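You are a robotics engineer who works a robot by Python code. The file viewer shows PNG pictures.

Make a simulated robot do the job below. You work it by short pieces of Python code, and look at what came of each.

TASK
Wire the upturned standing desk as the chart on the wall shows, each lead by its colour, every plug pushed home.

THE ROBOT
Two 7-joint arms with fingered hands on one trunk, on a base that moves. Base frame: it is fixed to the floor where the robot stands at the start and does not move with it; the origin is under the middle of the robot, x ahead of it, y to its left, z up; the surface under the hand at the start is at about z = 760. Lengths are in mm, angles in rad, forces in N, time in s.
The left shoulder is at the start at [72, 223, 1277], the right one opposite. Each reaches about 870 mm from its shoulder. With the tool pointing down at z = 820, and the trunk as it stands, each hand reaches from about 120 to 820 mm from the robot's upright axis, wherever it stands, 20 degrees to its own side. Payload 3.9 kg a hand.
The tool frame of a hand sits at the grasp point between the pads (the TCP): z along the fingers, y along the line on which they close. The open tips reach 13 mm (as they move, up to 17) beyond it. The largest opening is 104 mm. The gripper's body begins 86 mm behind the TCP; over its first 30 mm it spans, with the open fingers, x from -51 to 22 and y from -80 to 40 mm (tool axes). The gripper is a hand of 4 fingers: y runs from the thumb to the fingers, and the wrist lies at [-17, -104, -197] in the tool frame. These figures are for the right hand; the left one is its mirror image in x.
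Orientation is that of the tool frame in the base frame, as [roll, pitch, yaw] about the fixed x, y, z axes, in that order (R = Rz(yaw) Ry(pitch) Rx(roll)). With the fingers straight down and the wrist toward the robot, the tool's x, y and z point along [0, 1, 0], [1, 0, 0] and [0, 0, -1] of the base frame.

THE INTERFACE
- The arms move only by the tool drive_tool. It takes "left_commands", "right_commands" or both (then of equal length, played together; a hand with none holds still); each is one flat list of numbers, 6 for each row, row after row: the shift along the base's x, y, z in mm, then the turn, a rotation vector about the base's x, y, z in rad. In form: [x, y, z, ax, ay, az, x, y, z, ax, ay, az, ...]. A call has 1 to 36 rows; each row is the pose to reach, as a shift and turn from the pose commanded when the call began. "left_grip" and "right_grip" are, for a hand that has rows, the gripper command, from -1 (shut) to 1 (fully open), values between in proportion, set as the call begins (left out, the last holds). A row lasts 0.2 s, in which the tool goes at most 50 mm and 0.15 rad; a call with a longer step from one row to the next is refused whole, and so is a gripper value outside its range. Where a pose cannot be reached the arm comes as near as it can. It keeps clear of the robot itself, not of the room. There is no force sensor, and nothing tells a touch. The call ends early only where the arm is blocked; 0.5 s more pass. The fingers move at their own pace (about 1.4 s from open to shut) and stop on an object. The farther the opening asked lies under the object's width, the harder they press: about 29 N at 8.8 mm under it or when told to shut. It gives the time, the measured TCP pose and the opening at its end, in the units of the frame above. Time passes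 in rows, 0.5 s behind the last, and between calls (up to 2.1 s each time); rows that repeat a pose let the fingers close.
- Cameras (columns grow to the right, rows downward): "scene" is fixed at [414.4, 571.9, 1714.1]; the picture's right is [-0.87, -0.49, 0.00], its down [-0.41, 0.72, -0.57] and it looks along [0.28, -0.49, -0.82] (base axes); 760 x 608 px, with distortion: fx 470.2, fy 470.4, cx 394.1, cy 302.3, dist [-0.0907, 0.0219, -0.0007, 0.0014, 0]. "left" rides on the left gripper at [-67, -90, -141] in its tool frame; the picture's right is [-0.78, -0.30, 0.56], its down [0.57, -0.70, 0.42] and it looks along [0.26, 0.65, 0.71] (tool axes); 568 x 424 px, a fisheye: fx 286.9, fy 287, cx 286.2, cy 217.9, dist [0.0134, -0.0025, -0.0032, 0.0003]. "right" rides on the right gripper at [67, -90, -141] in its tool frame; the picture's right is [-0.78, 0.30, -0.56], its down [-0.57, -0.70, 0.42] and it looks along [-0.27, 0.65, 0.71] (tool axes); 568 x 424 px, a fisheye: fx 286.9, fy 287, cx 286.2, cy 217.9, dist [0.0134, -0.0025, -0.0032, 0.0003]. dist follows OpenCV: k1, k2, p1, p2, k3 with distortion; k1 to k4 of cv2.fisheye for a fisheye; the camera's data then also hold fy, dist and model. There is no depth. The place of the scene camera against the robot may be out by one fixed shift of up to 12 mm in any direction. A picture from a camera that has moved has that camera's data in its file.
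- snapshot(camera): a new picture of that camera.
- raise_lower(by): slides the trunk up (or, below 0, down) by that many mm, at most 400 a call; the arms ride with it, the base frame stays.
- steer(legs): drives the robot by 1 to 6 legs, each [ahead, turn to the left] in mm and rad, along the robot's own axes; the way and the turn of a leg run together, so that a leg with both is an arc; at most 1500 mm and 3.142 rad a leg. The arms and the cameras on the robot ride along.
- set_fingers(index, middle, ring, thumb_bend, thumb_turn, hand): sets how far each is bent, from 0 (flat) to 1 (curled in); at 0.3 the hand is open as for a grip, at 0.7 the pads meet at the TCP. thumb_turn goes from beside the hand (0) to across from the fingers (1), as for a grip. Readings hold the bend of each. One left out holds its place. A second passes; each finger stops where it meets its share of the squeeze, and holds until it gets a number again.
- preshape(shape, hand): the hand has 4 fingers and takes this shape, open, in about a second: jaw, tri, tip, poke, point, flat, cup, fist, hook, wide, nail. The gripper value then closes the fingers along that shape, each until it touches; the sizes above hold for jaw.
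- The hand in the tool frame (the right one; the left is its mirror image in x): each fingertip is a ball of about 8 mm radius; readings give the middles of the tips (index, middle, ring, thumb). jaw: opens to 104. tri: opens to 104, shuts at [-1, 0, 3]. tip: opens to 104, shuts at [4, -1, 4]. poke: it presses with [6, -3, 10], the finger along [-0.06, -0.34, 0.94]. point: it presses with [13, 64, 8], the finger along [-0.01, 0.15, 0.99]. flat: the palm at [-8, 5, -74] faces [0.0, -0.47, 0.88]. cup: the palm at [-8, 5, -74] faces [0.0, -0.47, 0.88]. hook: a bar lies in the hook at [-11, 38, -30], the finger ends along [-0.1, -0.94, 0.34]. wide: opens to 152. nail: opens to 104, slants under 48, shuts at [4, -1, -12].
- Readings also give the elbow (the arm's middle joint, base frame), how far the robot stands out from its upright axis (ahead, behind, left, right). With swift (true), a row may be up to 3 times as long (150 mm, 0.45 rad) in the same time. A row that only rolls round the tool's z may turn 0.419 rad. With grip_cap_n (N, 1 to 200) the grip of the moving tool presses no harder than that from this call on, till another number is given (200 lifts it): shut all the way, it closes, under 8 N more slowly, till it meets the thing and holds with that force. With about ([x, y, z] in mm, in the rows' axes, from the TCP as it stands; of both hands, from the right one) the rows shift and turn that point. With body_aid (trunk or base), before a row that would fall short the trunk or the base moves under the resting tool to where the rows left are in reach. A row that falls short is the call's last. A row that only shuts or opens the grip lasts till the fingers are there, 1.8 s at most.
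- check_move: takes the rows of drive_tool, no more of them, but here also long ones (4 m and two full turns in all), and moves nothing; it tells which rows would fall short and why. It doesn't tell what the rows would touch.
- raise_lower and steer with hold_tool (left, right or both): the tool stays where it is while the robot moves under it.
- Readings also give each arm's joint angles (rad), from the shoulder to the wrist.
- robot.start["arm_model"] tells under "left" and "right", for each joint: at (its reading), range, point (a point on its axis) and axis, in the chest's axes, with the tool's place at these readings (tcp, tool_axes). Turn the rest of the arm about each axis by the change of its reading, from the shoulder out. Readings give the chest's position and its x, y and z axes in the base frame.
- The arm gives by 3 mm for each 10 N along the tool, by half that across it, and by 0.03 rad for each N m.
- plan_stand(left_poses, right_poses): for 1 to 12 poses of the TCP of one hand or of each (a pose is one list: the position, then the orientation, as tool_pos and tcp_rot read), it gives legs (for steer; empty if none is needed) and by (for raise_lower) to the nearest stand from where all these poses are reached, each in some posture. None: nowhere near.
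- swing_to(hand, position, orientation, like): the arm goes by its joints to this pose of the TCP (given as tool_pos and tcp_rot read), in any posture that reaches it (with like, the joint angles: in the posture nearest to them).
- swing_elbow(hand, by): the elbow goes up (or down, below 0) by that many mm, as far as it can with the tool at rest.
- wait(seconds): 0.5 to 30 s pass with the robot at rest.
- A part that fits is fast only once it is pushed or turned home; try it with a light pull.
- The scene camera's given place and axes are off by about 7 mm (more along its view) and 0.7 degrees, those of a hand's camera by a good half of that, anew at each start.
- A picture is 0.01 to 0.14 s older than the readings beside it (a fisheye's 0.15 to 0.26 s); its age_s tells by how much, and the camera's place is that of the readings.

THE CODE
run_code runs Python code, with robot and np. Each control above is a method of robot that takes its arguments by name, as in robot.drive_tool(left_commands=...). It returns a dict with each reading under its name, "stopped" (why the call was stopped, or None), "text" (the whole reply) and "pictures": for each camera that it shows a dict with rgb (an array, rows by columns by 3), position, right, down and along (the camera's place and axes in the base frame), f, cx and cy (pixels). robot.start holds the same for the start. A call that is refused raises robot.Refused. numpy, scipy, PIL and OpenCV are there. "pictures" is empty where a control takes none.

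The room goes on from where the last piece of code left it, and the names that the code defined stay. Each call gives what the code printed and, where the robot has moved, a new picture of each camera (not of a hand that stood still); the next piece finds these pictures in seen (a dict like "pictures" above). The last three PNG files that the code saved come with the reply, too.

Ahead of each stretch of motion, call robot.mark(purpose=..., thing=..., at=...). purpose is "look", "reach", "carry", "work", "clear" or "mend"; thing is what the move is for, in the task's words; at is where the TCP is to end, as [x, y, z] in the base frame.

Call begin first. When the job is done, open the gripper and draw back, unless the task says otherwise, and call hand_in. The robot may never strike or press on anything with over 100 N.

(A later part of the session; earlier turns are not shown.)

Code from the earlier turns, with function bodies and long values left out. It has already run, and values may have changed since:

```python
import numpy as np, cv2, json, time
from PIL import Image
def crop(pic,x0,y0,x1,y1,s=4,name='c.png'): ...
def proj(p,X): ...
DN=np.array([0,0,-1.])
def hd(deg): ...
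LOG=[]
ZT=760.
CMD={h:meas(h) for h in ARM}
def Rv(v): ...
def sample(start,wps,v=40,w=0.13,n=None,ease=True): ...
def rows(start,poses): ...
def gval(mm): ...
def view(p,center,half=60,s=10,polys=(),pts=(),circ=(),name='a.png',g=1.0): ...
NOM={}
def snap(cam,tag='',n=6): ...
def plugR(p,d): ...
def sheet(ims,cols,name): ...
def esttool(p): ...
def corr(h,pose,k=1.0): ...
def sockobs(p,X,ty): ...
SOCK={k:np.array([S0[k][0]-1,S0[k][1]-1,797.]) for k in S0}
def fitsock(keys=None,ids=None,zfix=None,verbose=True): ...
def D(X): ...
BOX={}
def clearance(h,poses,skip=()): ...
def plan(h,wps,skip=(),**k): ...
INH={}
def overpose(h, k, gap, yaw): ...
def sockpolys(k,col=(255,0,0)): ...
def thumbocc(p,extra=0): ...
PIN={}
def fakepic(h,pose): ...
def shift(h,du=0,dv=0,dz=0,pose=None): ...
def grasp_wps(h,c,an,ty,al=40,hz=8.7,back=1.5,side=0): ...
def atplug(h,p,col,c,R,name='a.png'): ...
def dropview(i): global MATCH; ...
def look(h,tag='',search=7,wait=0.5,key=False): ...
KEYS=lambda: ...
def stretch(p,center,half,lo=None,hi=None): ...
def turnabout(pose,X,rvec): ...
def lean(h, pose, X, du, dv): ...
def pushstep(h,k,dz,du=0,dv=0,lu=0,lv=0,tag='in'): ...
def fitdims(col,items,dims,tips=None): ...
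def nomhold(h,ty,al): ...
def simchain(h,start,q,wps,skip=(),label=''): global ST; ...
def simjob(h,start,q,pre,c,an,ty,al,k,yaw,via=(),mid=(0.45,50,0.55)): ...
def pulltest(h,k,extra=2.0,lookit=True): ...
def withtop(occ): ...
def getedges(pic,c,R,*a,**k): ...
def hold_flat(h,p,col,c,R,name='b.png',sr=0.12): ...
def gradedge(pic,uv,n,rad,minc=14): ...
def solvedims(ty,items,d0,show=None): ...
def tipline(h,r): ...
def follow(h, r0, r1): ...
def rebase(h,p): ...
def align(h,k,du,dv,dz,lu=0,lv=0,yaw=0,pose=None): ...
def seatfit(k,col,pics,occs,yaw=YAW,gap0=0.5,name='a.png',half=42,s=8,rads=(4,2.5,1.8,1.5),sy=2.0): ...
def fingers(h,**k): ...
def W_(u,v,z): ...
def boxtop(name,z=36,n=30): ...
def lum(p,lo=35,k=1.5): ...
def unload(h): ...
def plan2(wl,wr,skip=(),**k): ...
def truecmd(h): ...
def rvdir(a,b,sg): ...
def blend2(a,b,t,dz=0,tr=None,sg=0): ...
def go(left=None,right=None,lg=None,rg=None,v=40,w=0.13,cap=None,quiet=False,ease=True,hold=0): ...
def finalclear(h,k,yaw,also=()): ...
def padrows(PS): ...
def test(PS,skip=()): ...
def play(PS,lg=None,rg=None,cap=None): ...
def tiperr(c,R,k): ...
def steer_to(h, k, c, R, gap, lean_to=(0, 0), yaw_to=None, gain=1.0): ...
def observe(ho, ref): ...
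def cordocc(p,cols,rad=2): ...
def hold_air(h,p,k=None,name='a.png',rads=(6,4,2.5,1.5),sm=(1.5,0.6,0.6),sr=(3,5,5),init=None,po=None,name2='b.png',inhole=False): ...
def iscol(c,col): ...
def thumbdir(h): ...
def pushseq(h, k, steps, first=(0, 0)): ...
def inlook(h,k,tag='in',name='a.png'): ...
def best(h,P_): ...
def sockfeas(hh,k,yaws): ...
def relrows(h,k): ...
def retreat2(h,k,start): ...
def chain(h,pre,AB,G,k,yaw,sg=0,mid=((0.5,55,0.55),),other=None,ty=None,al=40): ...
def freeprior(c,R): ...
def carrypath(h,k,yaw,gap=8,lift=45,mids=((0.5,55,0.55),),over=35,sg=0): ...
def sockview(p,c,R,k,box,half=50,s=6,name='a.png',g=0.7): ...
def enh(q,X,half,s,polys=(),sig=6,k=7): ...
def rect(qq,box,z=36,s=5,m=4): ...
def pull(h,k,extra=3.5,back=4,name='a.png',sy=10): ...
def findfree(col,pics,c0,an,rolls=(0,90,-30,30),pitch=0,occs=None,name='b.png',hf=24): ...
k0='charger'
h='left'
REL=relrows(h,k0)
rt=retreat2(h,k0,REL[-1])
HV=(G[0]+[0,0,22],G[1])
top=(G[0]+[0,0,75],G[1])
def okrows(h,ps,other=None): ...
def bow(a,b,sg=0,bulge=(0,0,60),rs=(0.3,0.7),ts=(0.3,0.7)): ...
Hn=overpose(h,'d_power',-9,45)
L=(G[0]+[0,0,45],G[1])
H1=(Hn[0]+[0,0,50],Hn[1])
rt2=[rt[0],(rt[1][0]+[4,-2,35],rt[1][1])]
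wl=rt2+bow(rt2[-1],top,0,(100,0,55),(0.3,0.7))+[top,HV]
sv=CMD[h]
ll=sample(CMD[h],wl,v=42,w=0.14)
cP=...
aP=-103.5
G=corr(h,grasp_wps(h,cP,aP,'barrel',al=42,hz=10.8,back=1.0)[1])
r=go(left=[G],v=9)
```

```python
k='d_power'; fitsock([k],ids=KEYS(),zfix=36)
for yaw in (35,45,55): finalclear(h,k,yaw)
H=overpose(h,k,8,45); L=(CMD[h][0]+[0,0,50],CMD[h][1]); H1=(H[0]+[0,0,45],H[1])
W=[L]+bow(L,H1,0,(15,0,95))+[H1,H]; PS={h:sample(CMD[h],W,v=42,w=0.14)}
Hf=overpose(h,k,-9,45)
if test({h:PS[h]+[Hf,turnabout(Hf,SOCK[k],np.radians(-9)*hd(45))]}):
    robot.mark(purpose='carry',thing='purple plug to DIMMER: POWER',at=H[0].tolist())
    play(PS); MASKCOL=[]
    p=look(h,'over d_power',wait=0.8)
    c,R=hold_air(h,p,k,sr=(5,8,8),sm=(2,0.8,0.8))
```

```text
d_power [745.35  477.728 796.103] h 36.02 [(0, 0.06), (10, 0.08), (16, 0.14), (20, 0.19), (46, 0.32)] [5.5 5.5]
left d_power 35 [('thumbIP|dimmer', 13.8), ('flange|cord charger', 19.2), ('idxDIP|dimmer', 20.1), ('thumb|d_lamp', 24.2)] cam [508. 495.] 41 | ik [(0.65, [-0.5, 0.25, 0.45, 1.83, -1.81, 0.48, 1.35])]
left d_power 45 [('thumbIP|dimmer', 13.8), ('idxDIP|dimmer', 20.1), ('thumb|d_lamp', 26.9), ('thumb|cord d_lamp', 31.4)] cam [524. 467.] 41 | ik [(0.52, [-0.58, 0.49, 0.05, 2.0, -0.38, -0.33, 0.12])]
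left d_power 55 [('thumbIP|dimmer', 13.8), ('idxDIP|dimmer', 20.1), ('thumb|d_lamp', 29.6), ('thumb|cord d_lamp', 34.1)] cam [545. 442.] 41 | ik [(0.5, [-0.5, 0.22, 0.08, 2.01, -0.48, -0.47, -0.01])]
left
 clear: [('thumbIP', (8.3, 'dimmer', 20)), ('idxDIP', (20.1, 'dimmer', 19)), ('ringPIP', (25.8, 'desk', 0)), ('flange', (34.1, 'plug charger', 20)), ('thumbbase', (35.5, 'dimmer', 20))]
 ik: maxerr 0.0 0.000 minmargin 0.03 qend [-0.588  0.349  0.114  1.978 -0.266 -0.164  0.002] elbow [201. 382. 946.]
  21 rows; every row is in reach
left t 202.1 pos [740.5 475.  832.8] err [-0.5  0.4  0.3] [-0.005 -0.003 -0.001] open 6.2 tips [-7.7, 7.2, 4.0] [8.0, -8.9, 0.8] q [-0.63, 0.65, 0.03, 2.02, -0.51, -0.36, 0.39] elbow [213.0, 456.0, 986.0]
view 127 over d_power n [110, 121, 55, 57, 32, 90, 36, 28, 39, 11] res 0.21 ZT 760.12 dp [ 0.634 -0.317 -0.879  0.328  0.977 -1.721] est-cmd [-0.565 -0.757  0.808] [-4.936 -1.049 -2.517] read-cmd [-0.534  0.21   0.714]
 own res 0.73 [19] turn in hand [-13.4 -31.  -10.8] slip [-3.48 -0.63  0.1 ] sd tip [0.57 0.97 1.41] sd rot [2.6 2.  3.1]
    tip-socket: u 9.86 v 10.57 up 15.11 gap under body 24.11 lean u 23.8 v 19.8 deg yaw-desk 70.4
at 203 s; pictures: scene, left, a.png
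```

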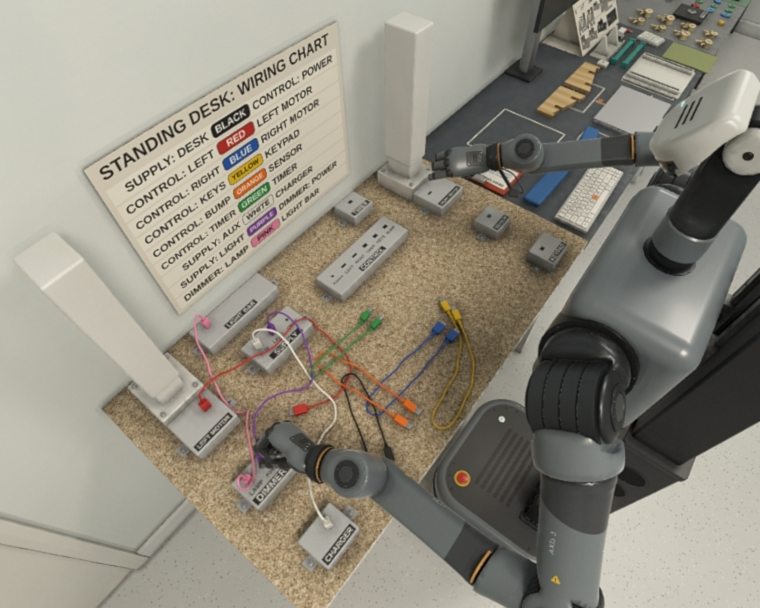

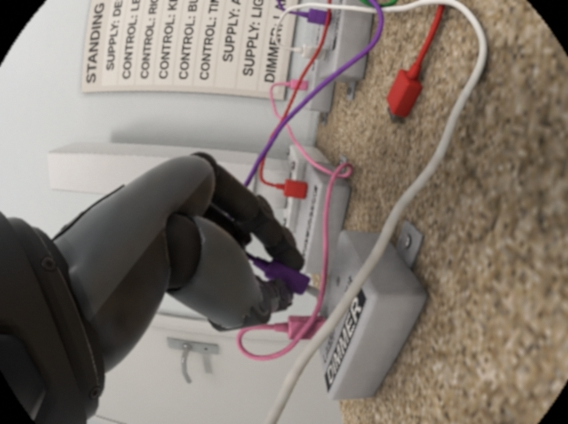

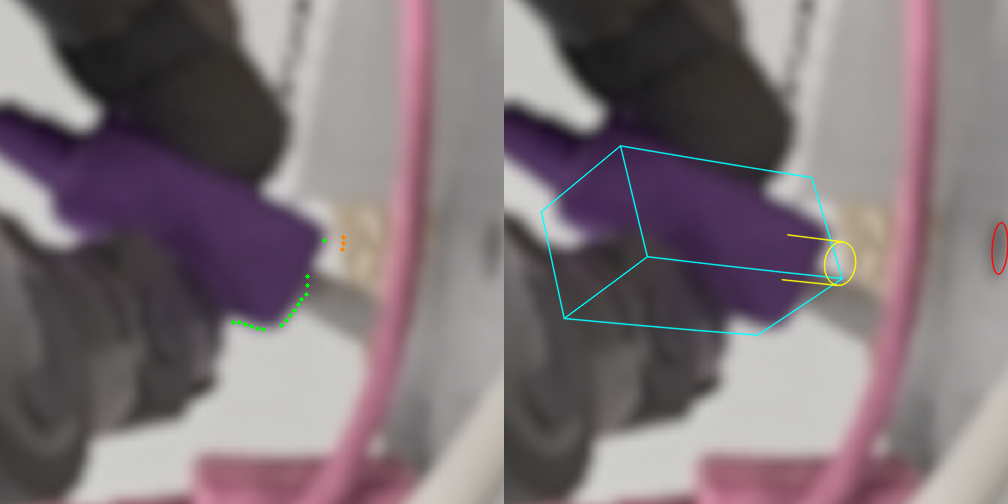

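```python
pf=LOG[126]; t0,R0t=esttool(pf)
INH[h]=(np.array([-0.941,0.52,7.648]),PIN[h]['R'].copy()); INH[h]=follow(h,pf['r'],p['r']); sv=PIN[h]['R'].copy(); PIN[h]['R']=INH[h][1].copy(); MASKCOL=['pink']
c,R=hold_air(h,p,k,sr=(6,8,8),sm=(2,0.8,0.8),name='a.png')
sc=snap('scene','x'); crop(sc,200,380,340,520,7,'b.png')
```

```text
own res 0.11 [29] turn in hand [ 6.2 -0.4  3.7] slip [ 1.36 -1.06  0.04] sd tip [0.64 0.37 2.73] sd rot [0.8 6.9 1. ]
    tip-socket: u -6.31 v 6.29 up 14.17 gap under body 23.17 lean u -17.2 v 15.9 deg yaw-desk 37.8
at 203 s; pictures: a.png, b.png
```

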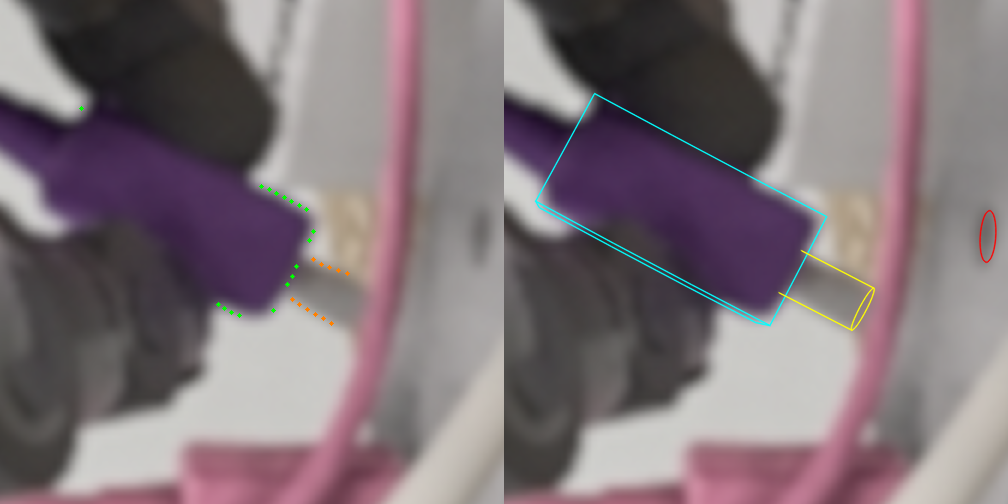

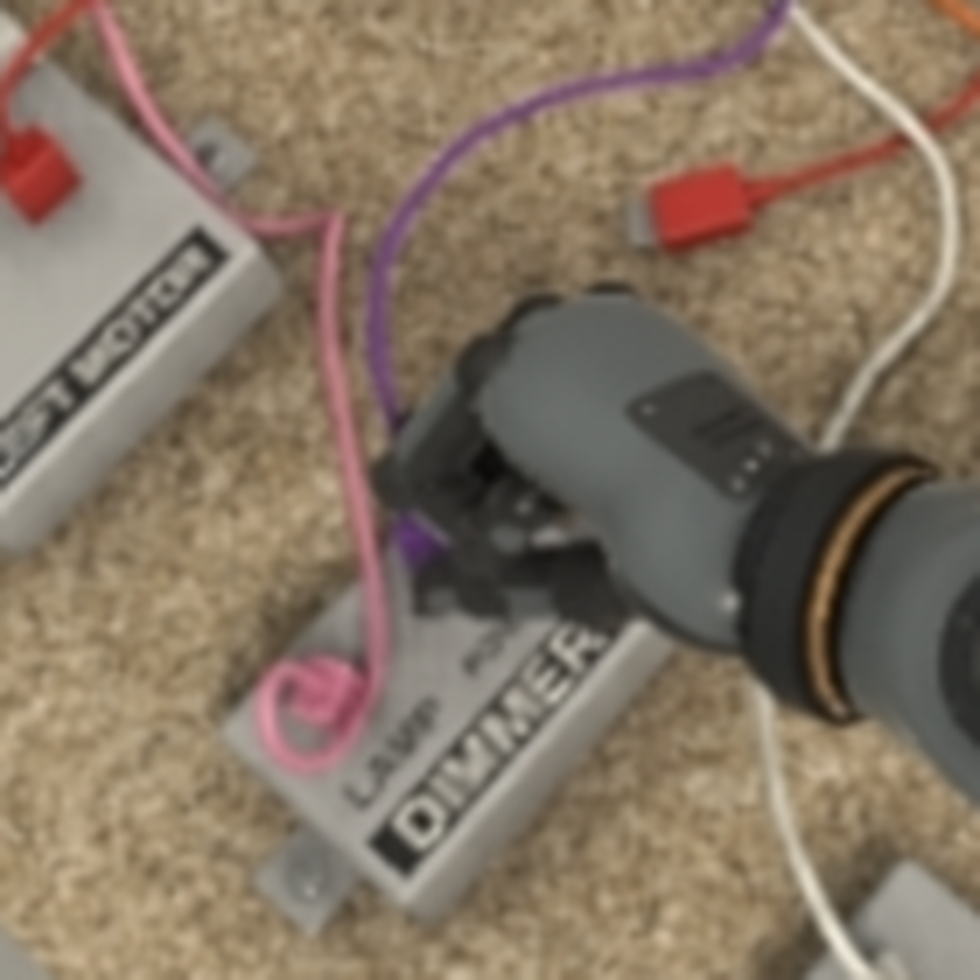

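```python
rebase(h,p)
c,R=hold_air(h,p,k,po=sc,sr=(3,6,4),sm=(1.5,0.6,0.6),name='b.png'); rebase(h,p)
A=steer_to(h,k,c,R,5.5,(0,0)); plan(h,[A],v=5,w=0.09); clearance(h,[shift(h,0,0,-14.5,A)])
go(left=[A],v=5,w=0.09)
p=look(h,'at d_power'); sc=snap('scene','x')
c,R=hold_air(h,p,k,po=sc,sr=(4,6,6),sm=(1.5,0.6,0.6),name='a.png')
```

```text
pinch in plug frame [ 0.204  0.647 -5.238]
 own res 0.09 [28] turn in hand [ 0.1 -0.  -0. ] slip [-0.03 -0.02 -0.  ] sd tip [0.51 0.17 2.25] sd rot [0.8 5.6 0.7]
    tip-socket: u -6.31 v 6.30 up 14.14 gap under body 23.14 lean u -17.2 v 15.8 deg yaw-desk 37.7
 two res 0.13 [30, 1] turn in hand [ 0.3  1.5 -0.1] slip [-0.02 -0.09  0.17] sd tip [0.53 0.16 2.18] sd rot [0.8 5.4 0.7]
    tip-socket: u -6.96 v 5.87 up 14.10 gap under body 23.10 lean u -18.4 v 14.8 deg yaw-desk 38.1
pinch in plug frame [ 0.184  0.562 -5.069]
 clear: [('thumbIP', (10.5, 'dimmer', 5)), ('flange', (17.0, 'plug charger', 5)), ('wrist5', (27.9, 'charger', 5)), ('palm2', (28.8, 'plug charger', 5)), ('wrist', (29.6, 'plug charger', 5))]
 ik: maxerr 0.0 0.000 minmargin 0.51 qend [-0.569  0.225  0.212  1.868 -0.556  0.131  0.405] elbow [202. 351. 934.]
  6 rows; every row is in reach
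 clear: [('thumbIP', (-4.0, 'dimmer', 0)), ('flange', (5.5, 'plug charger', 0)), ('wrist5', (15.0, 'desk', 0)), ('palm2', (19.3, 'plug charger', 0)), ('wrist', (19.9, 'plug charger', 0))]
 ik: maxerr 0.0 0.000 minmargin 0.58 qend [-0.544  0.178  0.236  1.812 -0.633  0.185  0.439] elbow [208. 339. 928.]
left t 204.4 pos [739.2 475.5 827.3] err [-1.1  0.4  1.9] [-0.003  0.001 -0.003] open 6.2 tips [-7.7, 7.2, 4.0] [8.0, -8.9, 0.8] q [-0.58, 0.24, 0.21, 1.88, -0.52, 0.13, 0.39] elbow [201.0, 357.0, 932.0]
view 129 at d_power n [78, 98, 45, 37, 59, 32, 31, 38, 36, 13] res 0.21 ZT 760.14 dp [ 0.598 -0.924 -0.302 -0.078  1.06  -0.645] est-cmd [-0.451 -0.062  0.918] [-3.095  1.758 -4.35 ] read-cmd [-1.003  0.417  1.913]
 own res 0.08 [16] turn in hand [-3.3  5.  -2.1] slip [-0.09 -0.05  0.07] sd tip [0.12 0.2  0.88] sd rot [2.1 2.3 0.6]
    tip-socket: u -1.37 v -0.96 up 5.18 gap under body 14.18 lean u -3.4 v -4.3 deg yaw-desk 40.2
 two res 0.08 [15] turn in hand [-3.   5.1 -2. ] slip [-0.08 -0.05  0.08] sd tip [0.11 0.21 0.9 ] sd rot [2.3 2.4 0.7]
    tip-socket: u -1.42 v -0.97 up 5.19 gap under body 14.19 lean u -3.6 v -4.2 deg yaw-desk 39.8
at 205 s; pictures: scene, left, b.png, a.png
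```

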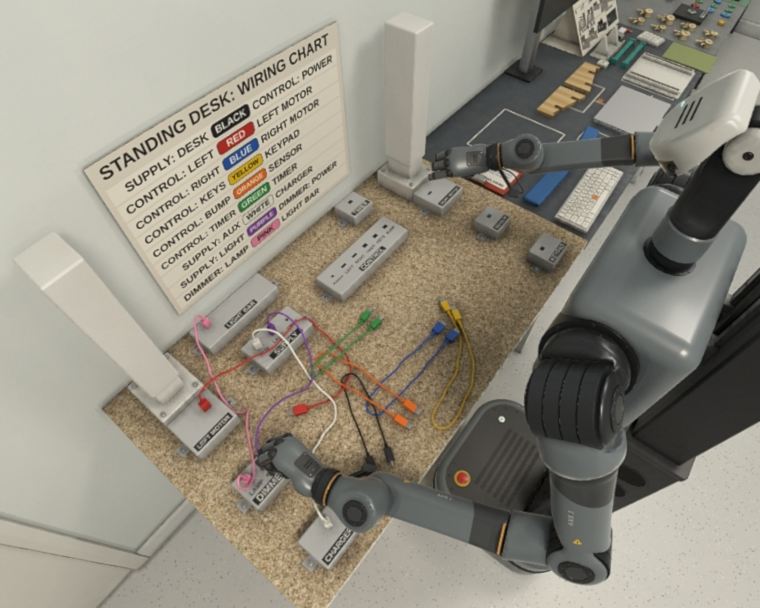

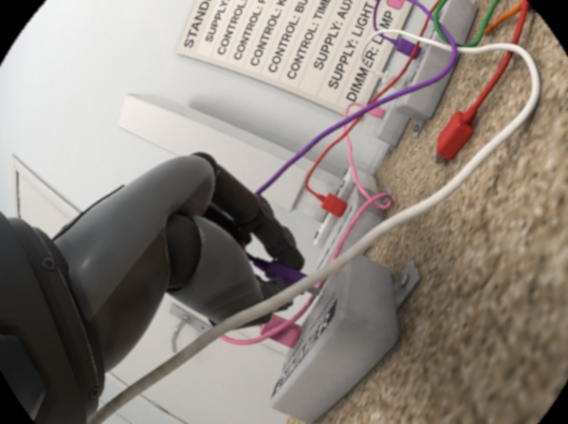

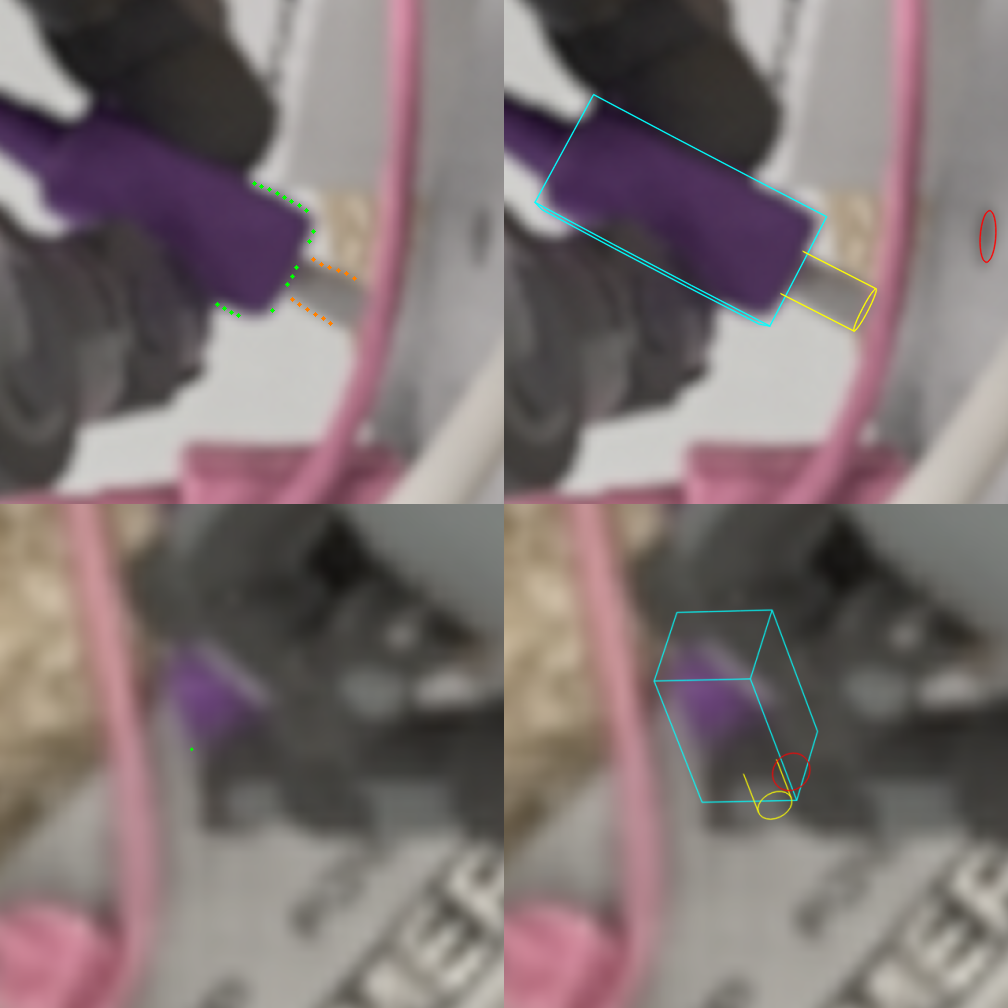

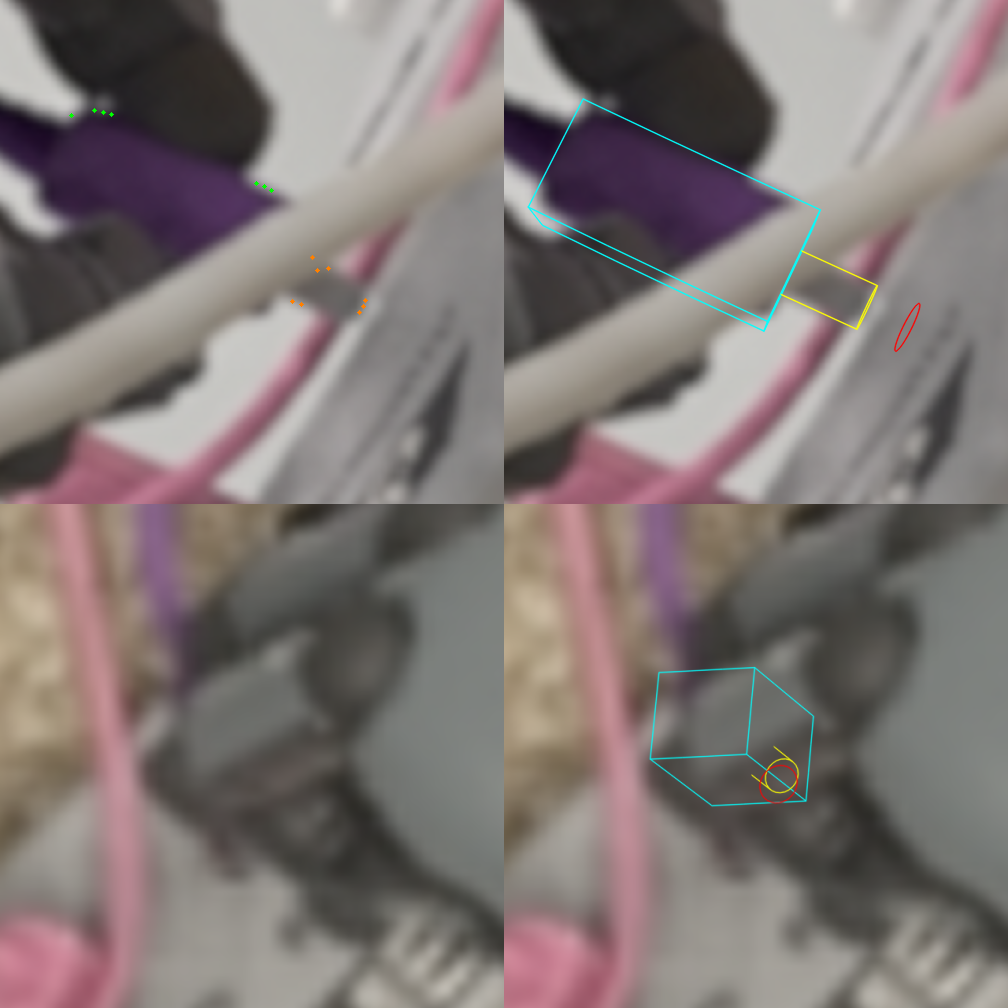

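```python
def campose(h,camxyz,dyaw,base=None):
    R=Rv(np.radians([0,0,dyaw]))@(CMD[h][1] if base is None else base); return (np.asarray(camxyz,float)-R@NOM[h][0],R)
RPARK=CMD['right'][1].copy()
for cam,dy in (((720,170,100),70),((720,170,100),55),((760,150,100),70),((700,200,90),60)):
    P_=campose('right',W_(cam[0],cam[1],36+cam[2]),dy); f=fakepic('right',P_)
    ps=sample(CMD['right'],[blend2(CMD['right'],P_,0.5,20),P_]); 
    print(cam,dy,'tcp',D(P_[0]).round(),round(P_[0][2]-ZT-36),'pixel',proj(f,SOCK[k]).round(),len(ps),okrows('right',ps)[1][:150]); clearance('right',ps)
```

```text
(720, 170, 100) 70 tcp [759. 345.] 80 pixel [235. 188.] 15 every row is in reach
right
 clear: [('thumbIP', (81.9, 'supply', 14)), ('wrist5', (86.8, 'control', 14)), ('thumbbase', (103.6, 'supply', 14)), ('idxDIP', (113.9, 'supply', 14)), ('cam', (118.3, 'desk', 14))]
 ik: maxerr 0.0 0.000 minmargin 0.56 qend [ 0.91   0.159 -1.063  0.95  -0.941  0.765  0.847] elbow [ 528. -183. 1016.]
(720, 170, 100) 55 tcp [803. 329.] 80 pixel [221. 116.] 15 every row is in reach
right
 clear: [('thumbIP', (72.8, 'supply', 14)), ('idxDIP', (88.7, 'supply', 14)), ('wrist5', (89.3, 'control', 14)), ('thumbbase', (99.3, 'supply', 14)), ('idxPIP', (111.2, 'supply', 14))]
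 ik: maxerr 0.0 0.000 minmargin 0.57 qend [ 0.916  0.232 -1.128  1.033 -0.908  0.48   0.961] elbow [ 529. -203. 1020.]
(760, 150, 100) 70 tcp [799. 325.] 80 pixel [235. 163.] 15 every row is in reach
right
 clear: [('thumbIP', (72.4, 'supply', 14)), ('wrist5', (79.5, 'control', 14)), ('idxDIP', (91.6, 'supply', 14)), ('cam', (98.0, 'control', 14)), ('thumbbase', (98.1, 'supply', 14))]
 ik: maxerr 0.0 0.000 minmargin 0.53 qend [ 0.961  0.125 -1.016  0.772 -0.883  0.877  0.754] elbow [ 537. -171. 1028.]
(700, 200, 90) 60 tcp [769. 365.] 70 pixel [230. 152.] 16 every row is in reach
right
 clear: [('thumbIP', (71.9, 'supply', 15)), ('wrist5', (88.0, 'control', 15)), ('thumbbase', (95.0, 'supply', 15)), ('idxDIP', (98.5, 'supply', 15)), ('cam', (108.3, 'desk', 15))]
 ik: maxerr 0.0 0.000 minmargin 0.55 qend [ 0.917  0.145 -1.153  0.983 -0.9    0.511  0.91 ] elbow [ 528. -178. 1015.]
at 205 s; pictures: scene
```

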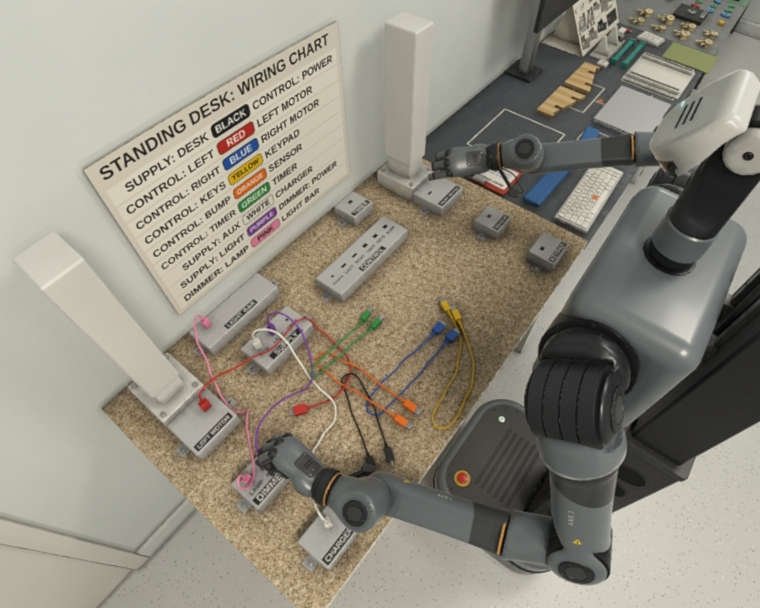

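```python
P_=campose('right',W_(725,140,36+95),66); ps=sample(CMD['right'],[blend2(CMD['right'],P_,0.5,15),P_],v=42)
if test({'right':ps}):
    robot.mark(purpose='look',thing='side view of purple pin over DIMMER: POWER',at=P_[0].tolist())
    play({'right':ps})
    po=look('right','observe d_power',key=True); p=look(h,'at d_power',wait=0)
    fitsock(['d_power'],ids=KEYS(),zfix=36)
    MASKCOL=['pink']; _tho=thumbocc
    c,R=hold_air(h,p,k,po=po,sr=(4,6,4),sm=(1.5,0.6,0.6),name='a.png')
```

```text
right
 clear: [('thumbIP', (72.8, 'supply', 13)), ('wrist5', (81.0, 'control', 13)), ('idxDIP', (98.7, 'supply', 13)), ('thumbbase', (101.3, 'control', 12)), ('cam', (113.3, 'desk', 13))]
 ik: maxerr 0.0 0.000 minmargin 0.58 qend [ 0.859  0.237 -1.032  1.021 -0.968  0.735  0.872] elbow [ 520. -208. 1009.]
  14 rows; every row is in reach
right t 208.2 pos [809.9 207.9 871.7] err [-0.3  1.2  0.9] [ 0.003  0.005 -0.002] open 28.0 tips [9.0, 20.4, 3.8] [-0.1, -22.8, 2.2] q [0.84, 0.22, -0.98, 1.01, -1.03, 0.76, 0.9] elbow [517.0, -203.0, 1005.0]
view 131 observe d_power n [154, 189, 87, 98, 97, 51] res 0.32 ZT 760.16 dp [ 0.494 -0.242 -0.409  0.058 -2.257 -0.749] est-cmd [0.692 0.182 0.594] [ 3.225  1.433 -3.71 ] read-cmd [-0.334  0.788  0.955]
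view 132 at d_power n [77, 99, 48, 41, 60, 35, 32, 38, 36, 13] res 0.22 ZT 760.17 dp [ 0.677 -0.942 -0.259  0.376  1.275 -0.776] est-cmd [-0.307  0.09   0.839] [-2.604  2.127 -4.534] read-cmd [-0.903  0.617  1.813]
d_power [745.233 477.694 796.181] h 36.01 [(0, 0.07), (10, 0.08), (16, 0.14), (20, 0.18), (46, 0.3)] [5.5 5.5]
 own res 0.15 [16] turn in hand [-2.8  5.3 -6.1] slip [-0.51  0.59  0.12] sd tip [0.12 0.21 0.86] sd rot [2.2 2.2 0.6]
    tip-socket: u -0.34 v -3.34 up 4.44 gap under body 13.44 lean u -1.2 v -7.6 deg yaw-desk 39.5
 two res 0.24 [15, 16] turn in hand [-4.   4.3 -6.4] slip [-0.53  0.52  0.42] sd tip [0.11 0.17 0.33] sd rot [2.3 1.4 0.6]
    tip-socket: u -0.24 v -3.23 up 4.51 gap under body 13.51 lean u -0.2 v -7.2 deg yaw-desk 40.7
at 209 s; pictures: scene, right, a.png
```

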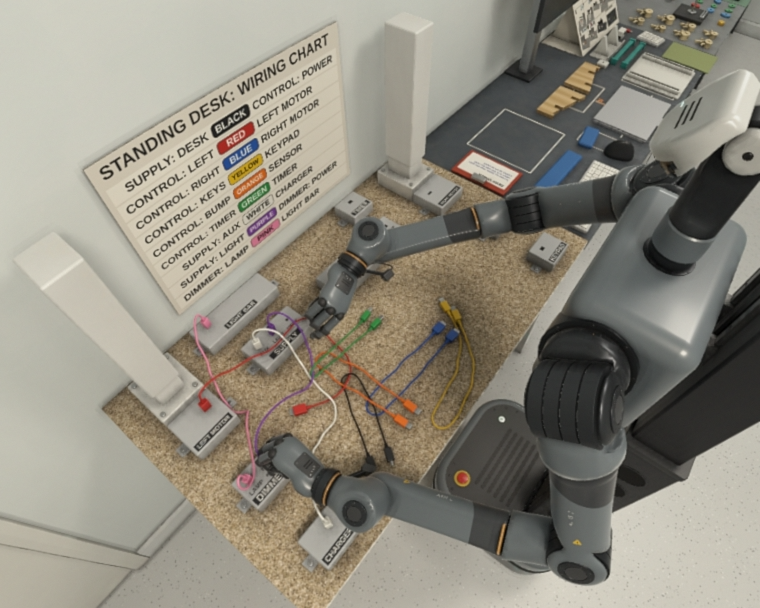

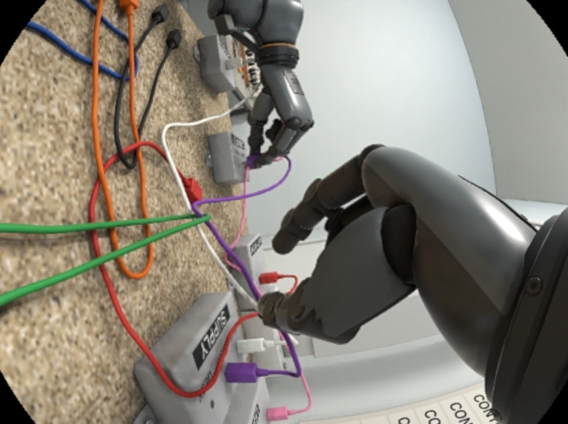

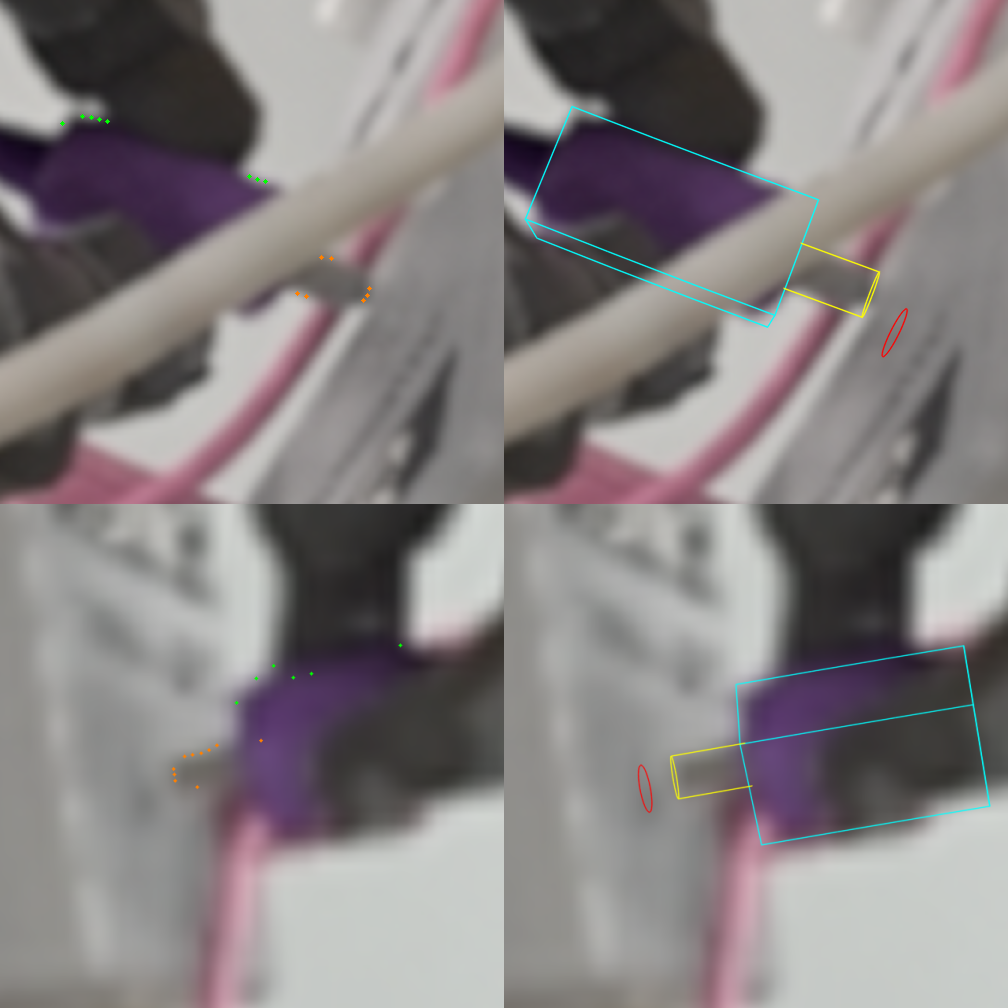

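```python
q=snap('right','avg',n=20)
for kk in ('position','right','down','along'): q[kk]=po[kk]
def spot(q,X,rx=2,ry=3,dark=True):
    g=q['rgb'].astype(np.float32).mean(-1); uv=proj(q,X); best=uv.copy()
    G=cv2.resize(g,None,fx=8,fy=8,interpolation=cv2.INTER_CUBIC); B=cv2.GaussianBlur(G,(0,0),6)-cv2.GaussianBlur(G,(0,0),20)
    c=np.round((uv+0.5)*8-0.5).astype(int); P_=B[c[1]-8*ry:c[1]+8*ry+1,c[0]-8*rx:c[0]+8*rx+1]*(1 if dark else -1)
    j,i=np.unravel_index(P_.argmin(),P_.shape); return np.array([i-8*rx,j-8*ry])/8+((c+0.5)/8-0.5-uv),P_.min()
print(spot(q,SOCK[k],1,3), sockobs(q,SOCK['s_desk'],'barrel'),proj(q,SOCK['s_desk']))
a=enh(q,SOCK[k],12,22,k=5); b=enh(q,SOCK[k],12,22,polys=sockpolys(k)+boxtop('dimmer'),k=5)
c2=view(q,SOCK[k]+[0,0,0],44,6,polys=sockpolys(k)+boxtop('dimmer')+boxtop('charger')+boxtop('dimmer',0),name=None)[0]
Image.fromarray(np.hstack([a,b,c2])).save('a.png')
```

```text
(array([-0.145,  1.221]), np.float32(-9.460075)) (array([211.794, 403.752]), np.float64(0.8403811082883726), np.float64(0.39422750593350026), (np.float64(6.25), np.float64(6.0))) [211.491 403.725]
at 209 s; pictures: a.png
```

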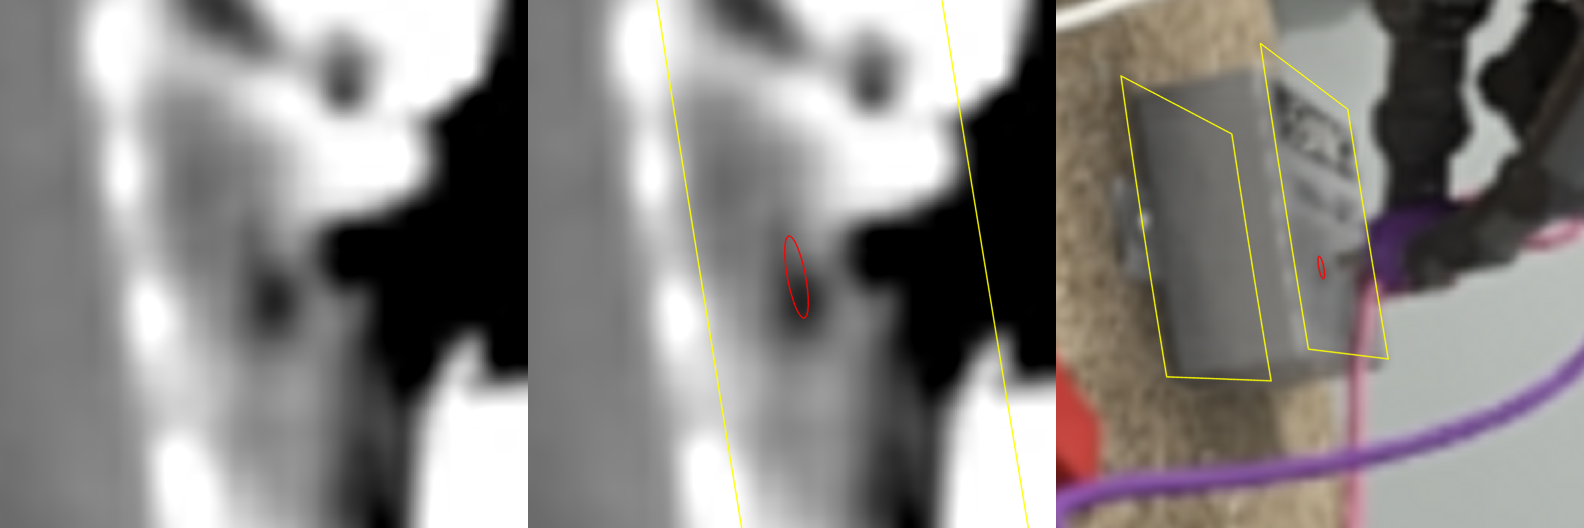

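```python
ims=[rect(x,'dimmer',m=12,s=4) for x in (LOG[0],LOG[20],q,p)]
for im in ims:
    u0,u1,v0,v1,_=BOX['dimmer']; dd=D(SOCK[k]); cv2.circle(im,(int((v1+12-dd[1])*4),int((u1+12-dd[0])*4)),12,(255,0,0),1)
    for yy in range(0,im.shape[0],40): cv2.line(im,(0,yy),(im.shape[1],yy),(0,255,255),1) if yy in (240,280,320) else None
sheet(ims,2,'a.png')
```

```text
at 209 s; pictures: a.png
```

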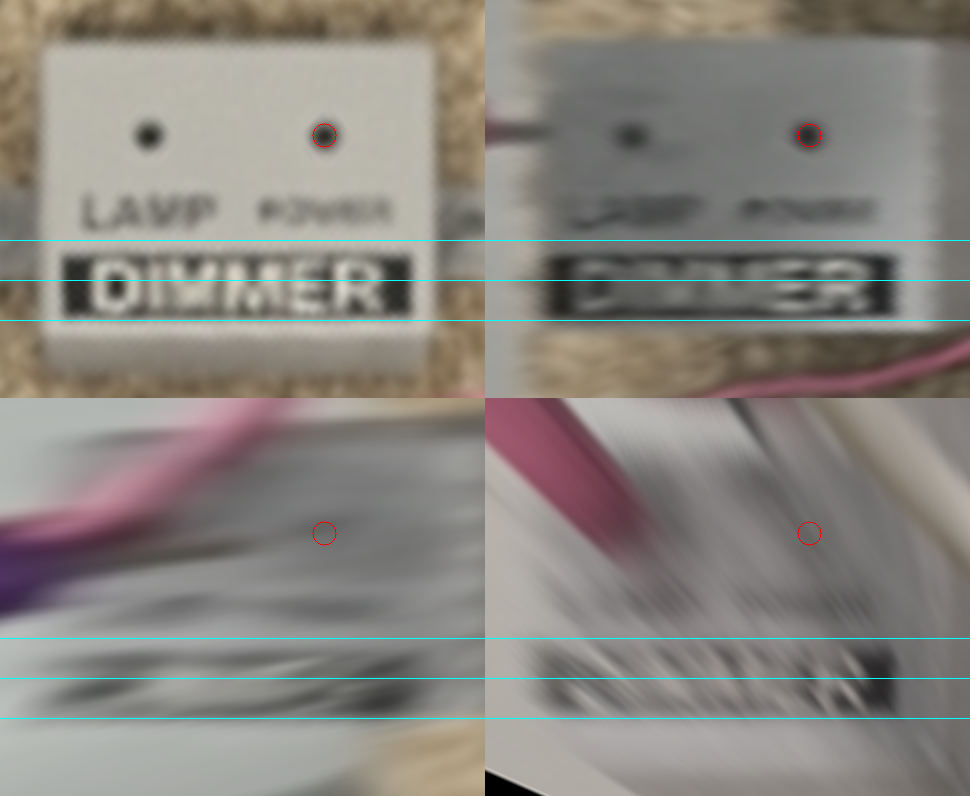

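```python
rebase(h,p)
A=steer_to(h,k,c,R,1.5,(-1.0,-6.0))
robot.mark(purpose='carry',thing='purple plug over DIMMER: POWER',at=A[0].tolist())
go(left=[A],v=2.2,w=0.04)
p=look(h,'at d_power'); po=look('right','observe',wait=0)
c,R=hold_air(h,p,k,po=po,sr=(3,3,5),sm=(1.5,0.6,0.6),name='a.png')
```

```text
pinch in plug frame [-0.342  1.085 -4.645]
left t 209.3 pos [741.4 477.7 824.2] err [0.1 0.  1.8] [-0.008 -0.001 -0.004] open 5.4 tips [-6.7, 7.7, 3.4] [5.6, -10.2, 0.6] q [-0.57, 0.25, 0.21, 1.87, -0.53, 0.12, 0.38] elbow [204.0, 355.0, 935.0]
view 134 at d_power n [69, 99, 42, 38, 59, 35, 31, 37, 35, 12] res 0.19 ZT 760.18 dp [-0.139  0.017 -0.363 -1.068  0.865 -1.12 ] est-cmd [-0.611 -0.011  1.249] [-8.995 -0.068 -4.878] read-cmd [ 0.234 -0.093  2.06 ]
view 135 observe n [234, 157, 184, 87, 98, 95, 4] res 0.22 ZT 760.20 dp [ 0.412 -0.235 -0.154 -0.918 -1.662 -0.993] est-cmd [0.696 0.048 0.65 ] [ 3.494  1.85  -4.042] read-cmd [-0.234  0.688  0.955]
 own res 0.29 [20] turn in hand [6.9 0.3 2.2] slip [-0.4   0.02  0.1 ] sd tip [0.19 0.18 1.12] sd rot [1.8 2.3 0.5]
    tip-socket: u -0.52 v 0.41 up 1.85 gap under body 10.85 lean u -2.4 v -4.8 deg yaw-desk 33.9
 two res 0.10 [21, 17] turn in hand [ 1.4 -0.6  0.8] slip [-0.42  0.16  0.5 ] sd tip [0.09 0.14 0.25] sd rot [1.1 0.9 0.4]
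    tip-socket: u -0.29 v 0.24 up 1.93 gap under body 10.93 lean u -0.9 v -5.4 deg yaw-desk 39.4
at 210 s; pictures: scene, a.png
```

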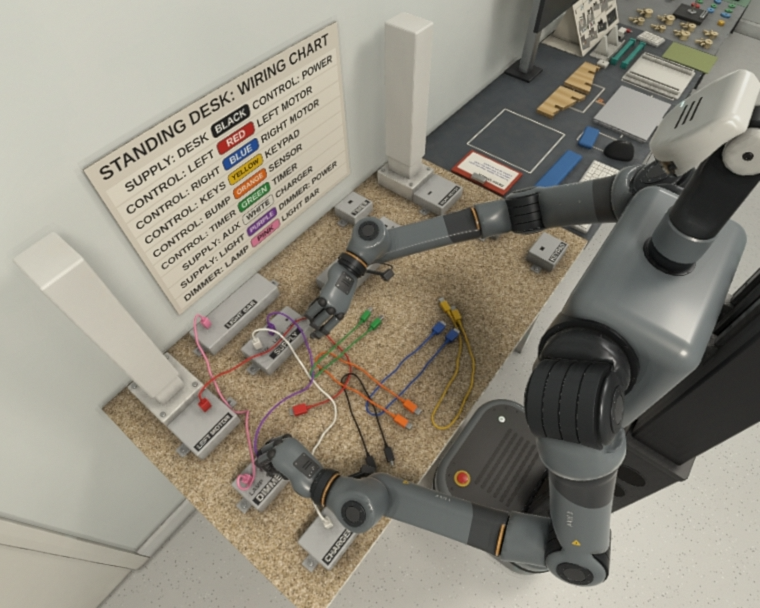

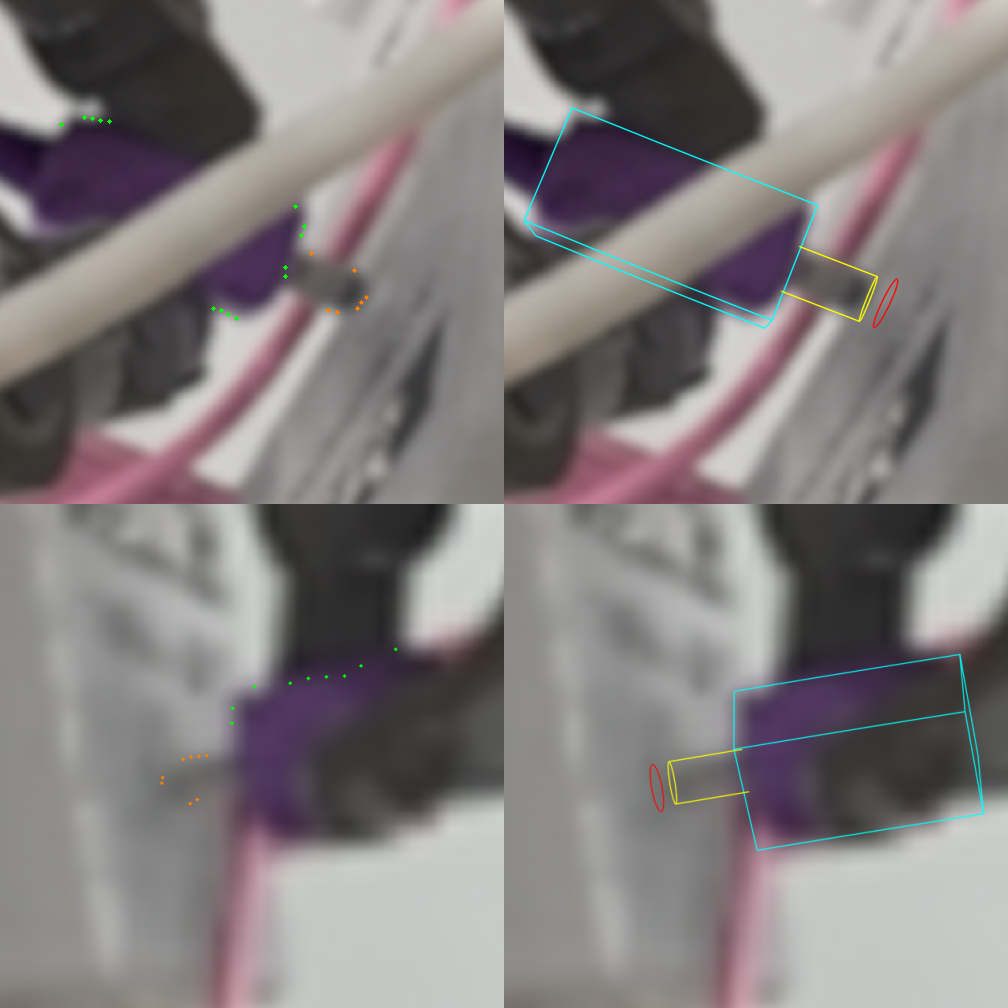

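```python
rebase(h,p)
W=pushseq(h,k,[(3,0),(4.5,0.5,0.3)],first=(0.2,-0.2))
robot.mark(purpose='work',thing='push purple plug into DIMMER: POWER',at=W[-1][0].tolist())
go(left=W,v=2.0,w=0.035,ease=False)
p=look(h,'in d_power'); po=look('right','observe',wait=0)
c,R=hold_air(h,p,k,po=po,sr=(5,5,8),sm=(2,1,1),name='a.png',inhole=True)
```

```text
pinch in plug frame [-0.759  1.246 -4.143]
left t 210.9 pos [740.7 477.9 818.5] err [-0.5 -0.   3.6] [ 0.    -0.    -0.005] open 5.1 tips [-6.7, 7.7, 3.4] [7.2, -9.8, 1.0] q [-0.56, 0.23, 0.21, 1.85, -0.53, 0.14, 0.37] elbow [206.0, 351.0, 935.0]
view 136 in d_power n [66, 96, 47, 64, 35, 28, 31, 39, 36, 33] res 0.19 ZT 760.19 dp [-0.178  1.025  0.804 -0.085  4.9   -6.184] est-cmd [-0.566 -0.932  3.818] [-0.666 -0.694 -6.418] read-cmd [-0.865 -0.904  4.079]
view 137 observe n [227, 160, 185, 88, 99, 61, 4] res 0.27 ZT 760.22 dp [ 0.501 -0.627 -0.285  0.039 -1.68  -0.705] est-cmd [ 0.145 -0.25   1.036] [ 3.987  1.434 -3.912] read-cmd [-0.934  1.088  1.355]
 own res 0.11 [24] turn in hand [ 0.4 -0.2  0. ] slip [ 0.74  0.16 -0.09] sd tip [0.24 0.12 0.43] sd rot [0.9 2.4 0.5]
    tip-socket: u 0.10 v -0.41 up -2.24 gap under body 6.76 lean u -0.5 v -5.1 deg yaw-desk 38.9
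 two res 0.15 [23, 13] turn in hand [ 0.5 -2.  -0.2] slip [0.66 0.01 1.02] sd tip [0.21 0.11 0.29] sd rot [1.  1.4 0.4]
    tip-socket: u -0.23 v -0.59 up -2.18 gap under body 6.82 lean u 1.1 v -4.2 deg yaw-desk 38.9
at 211 s; pictures: scene, left, a.png
```

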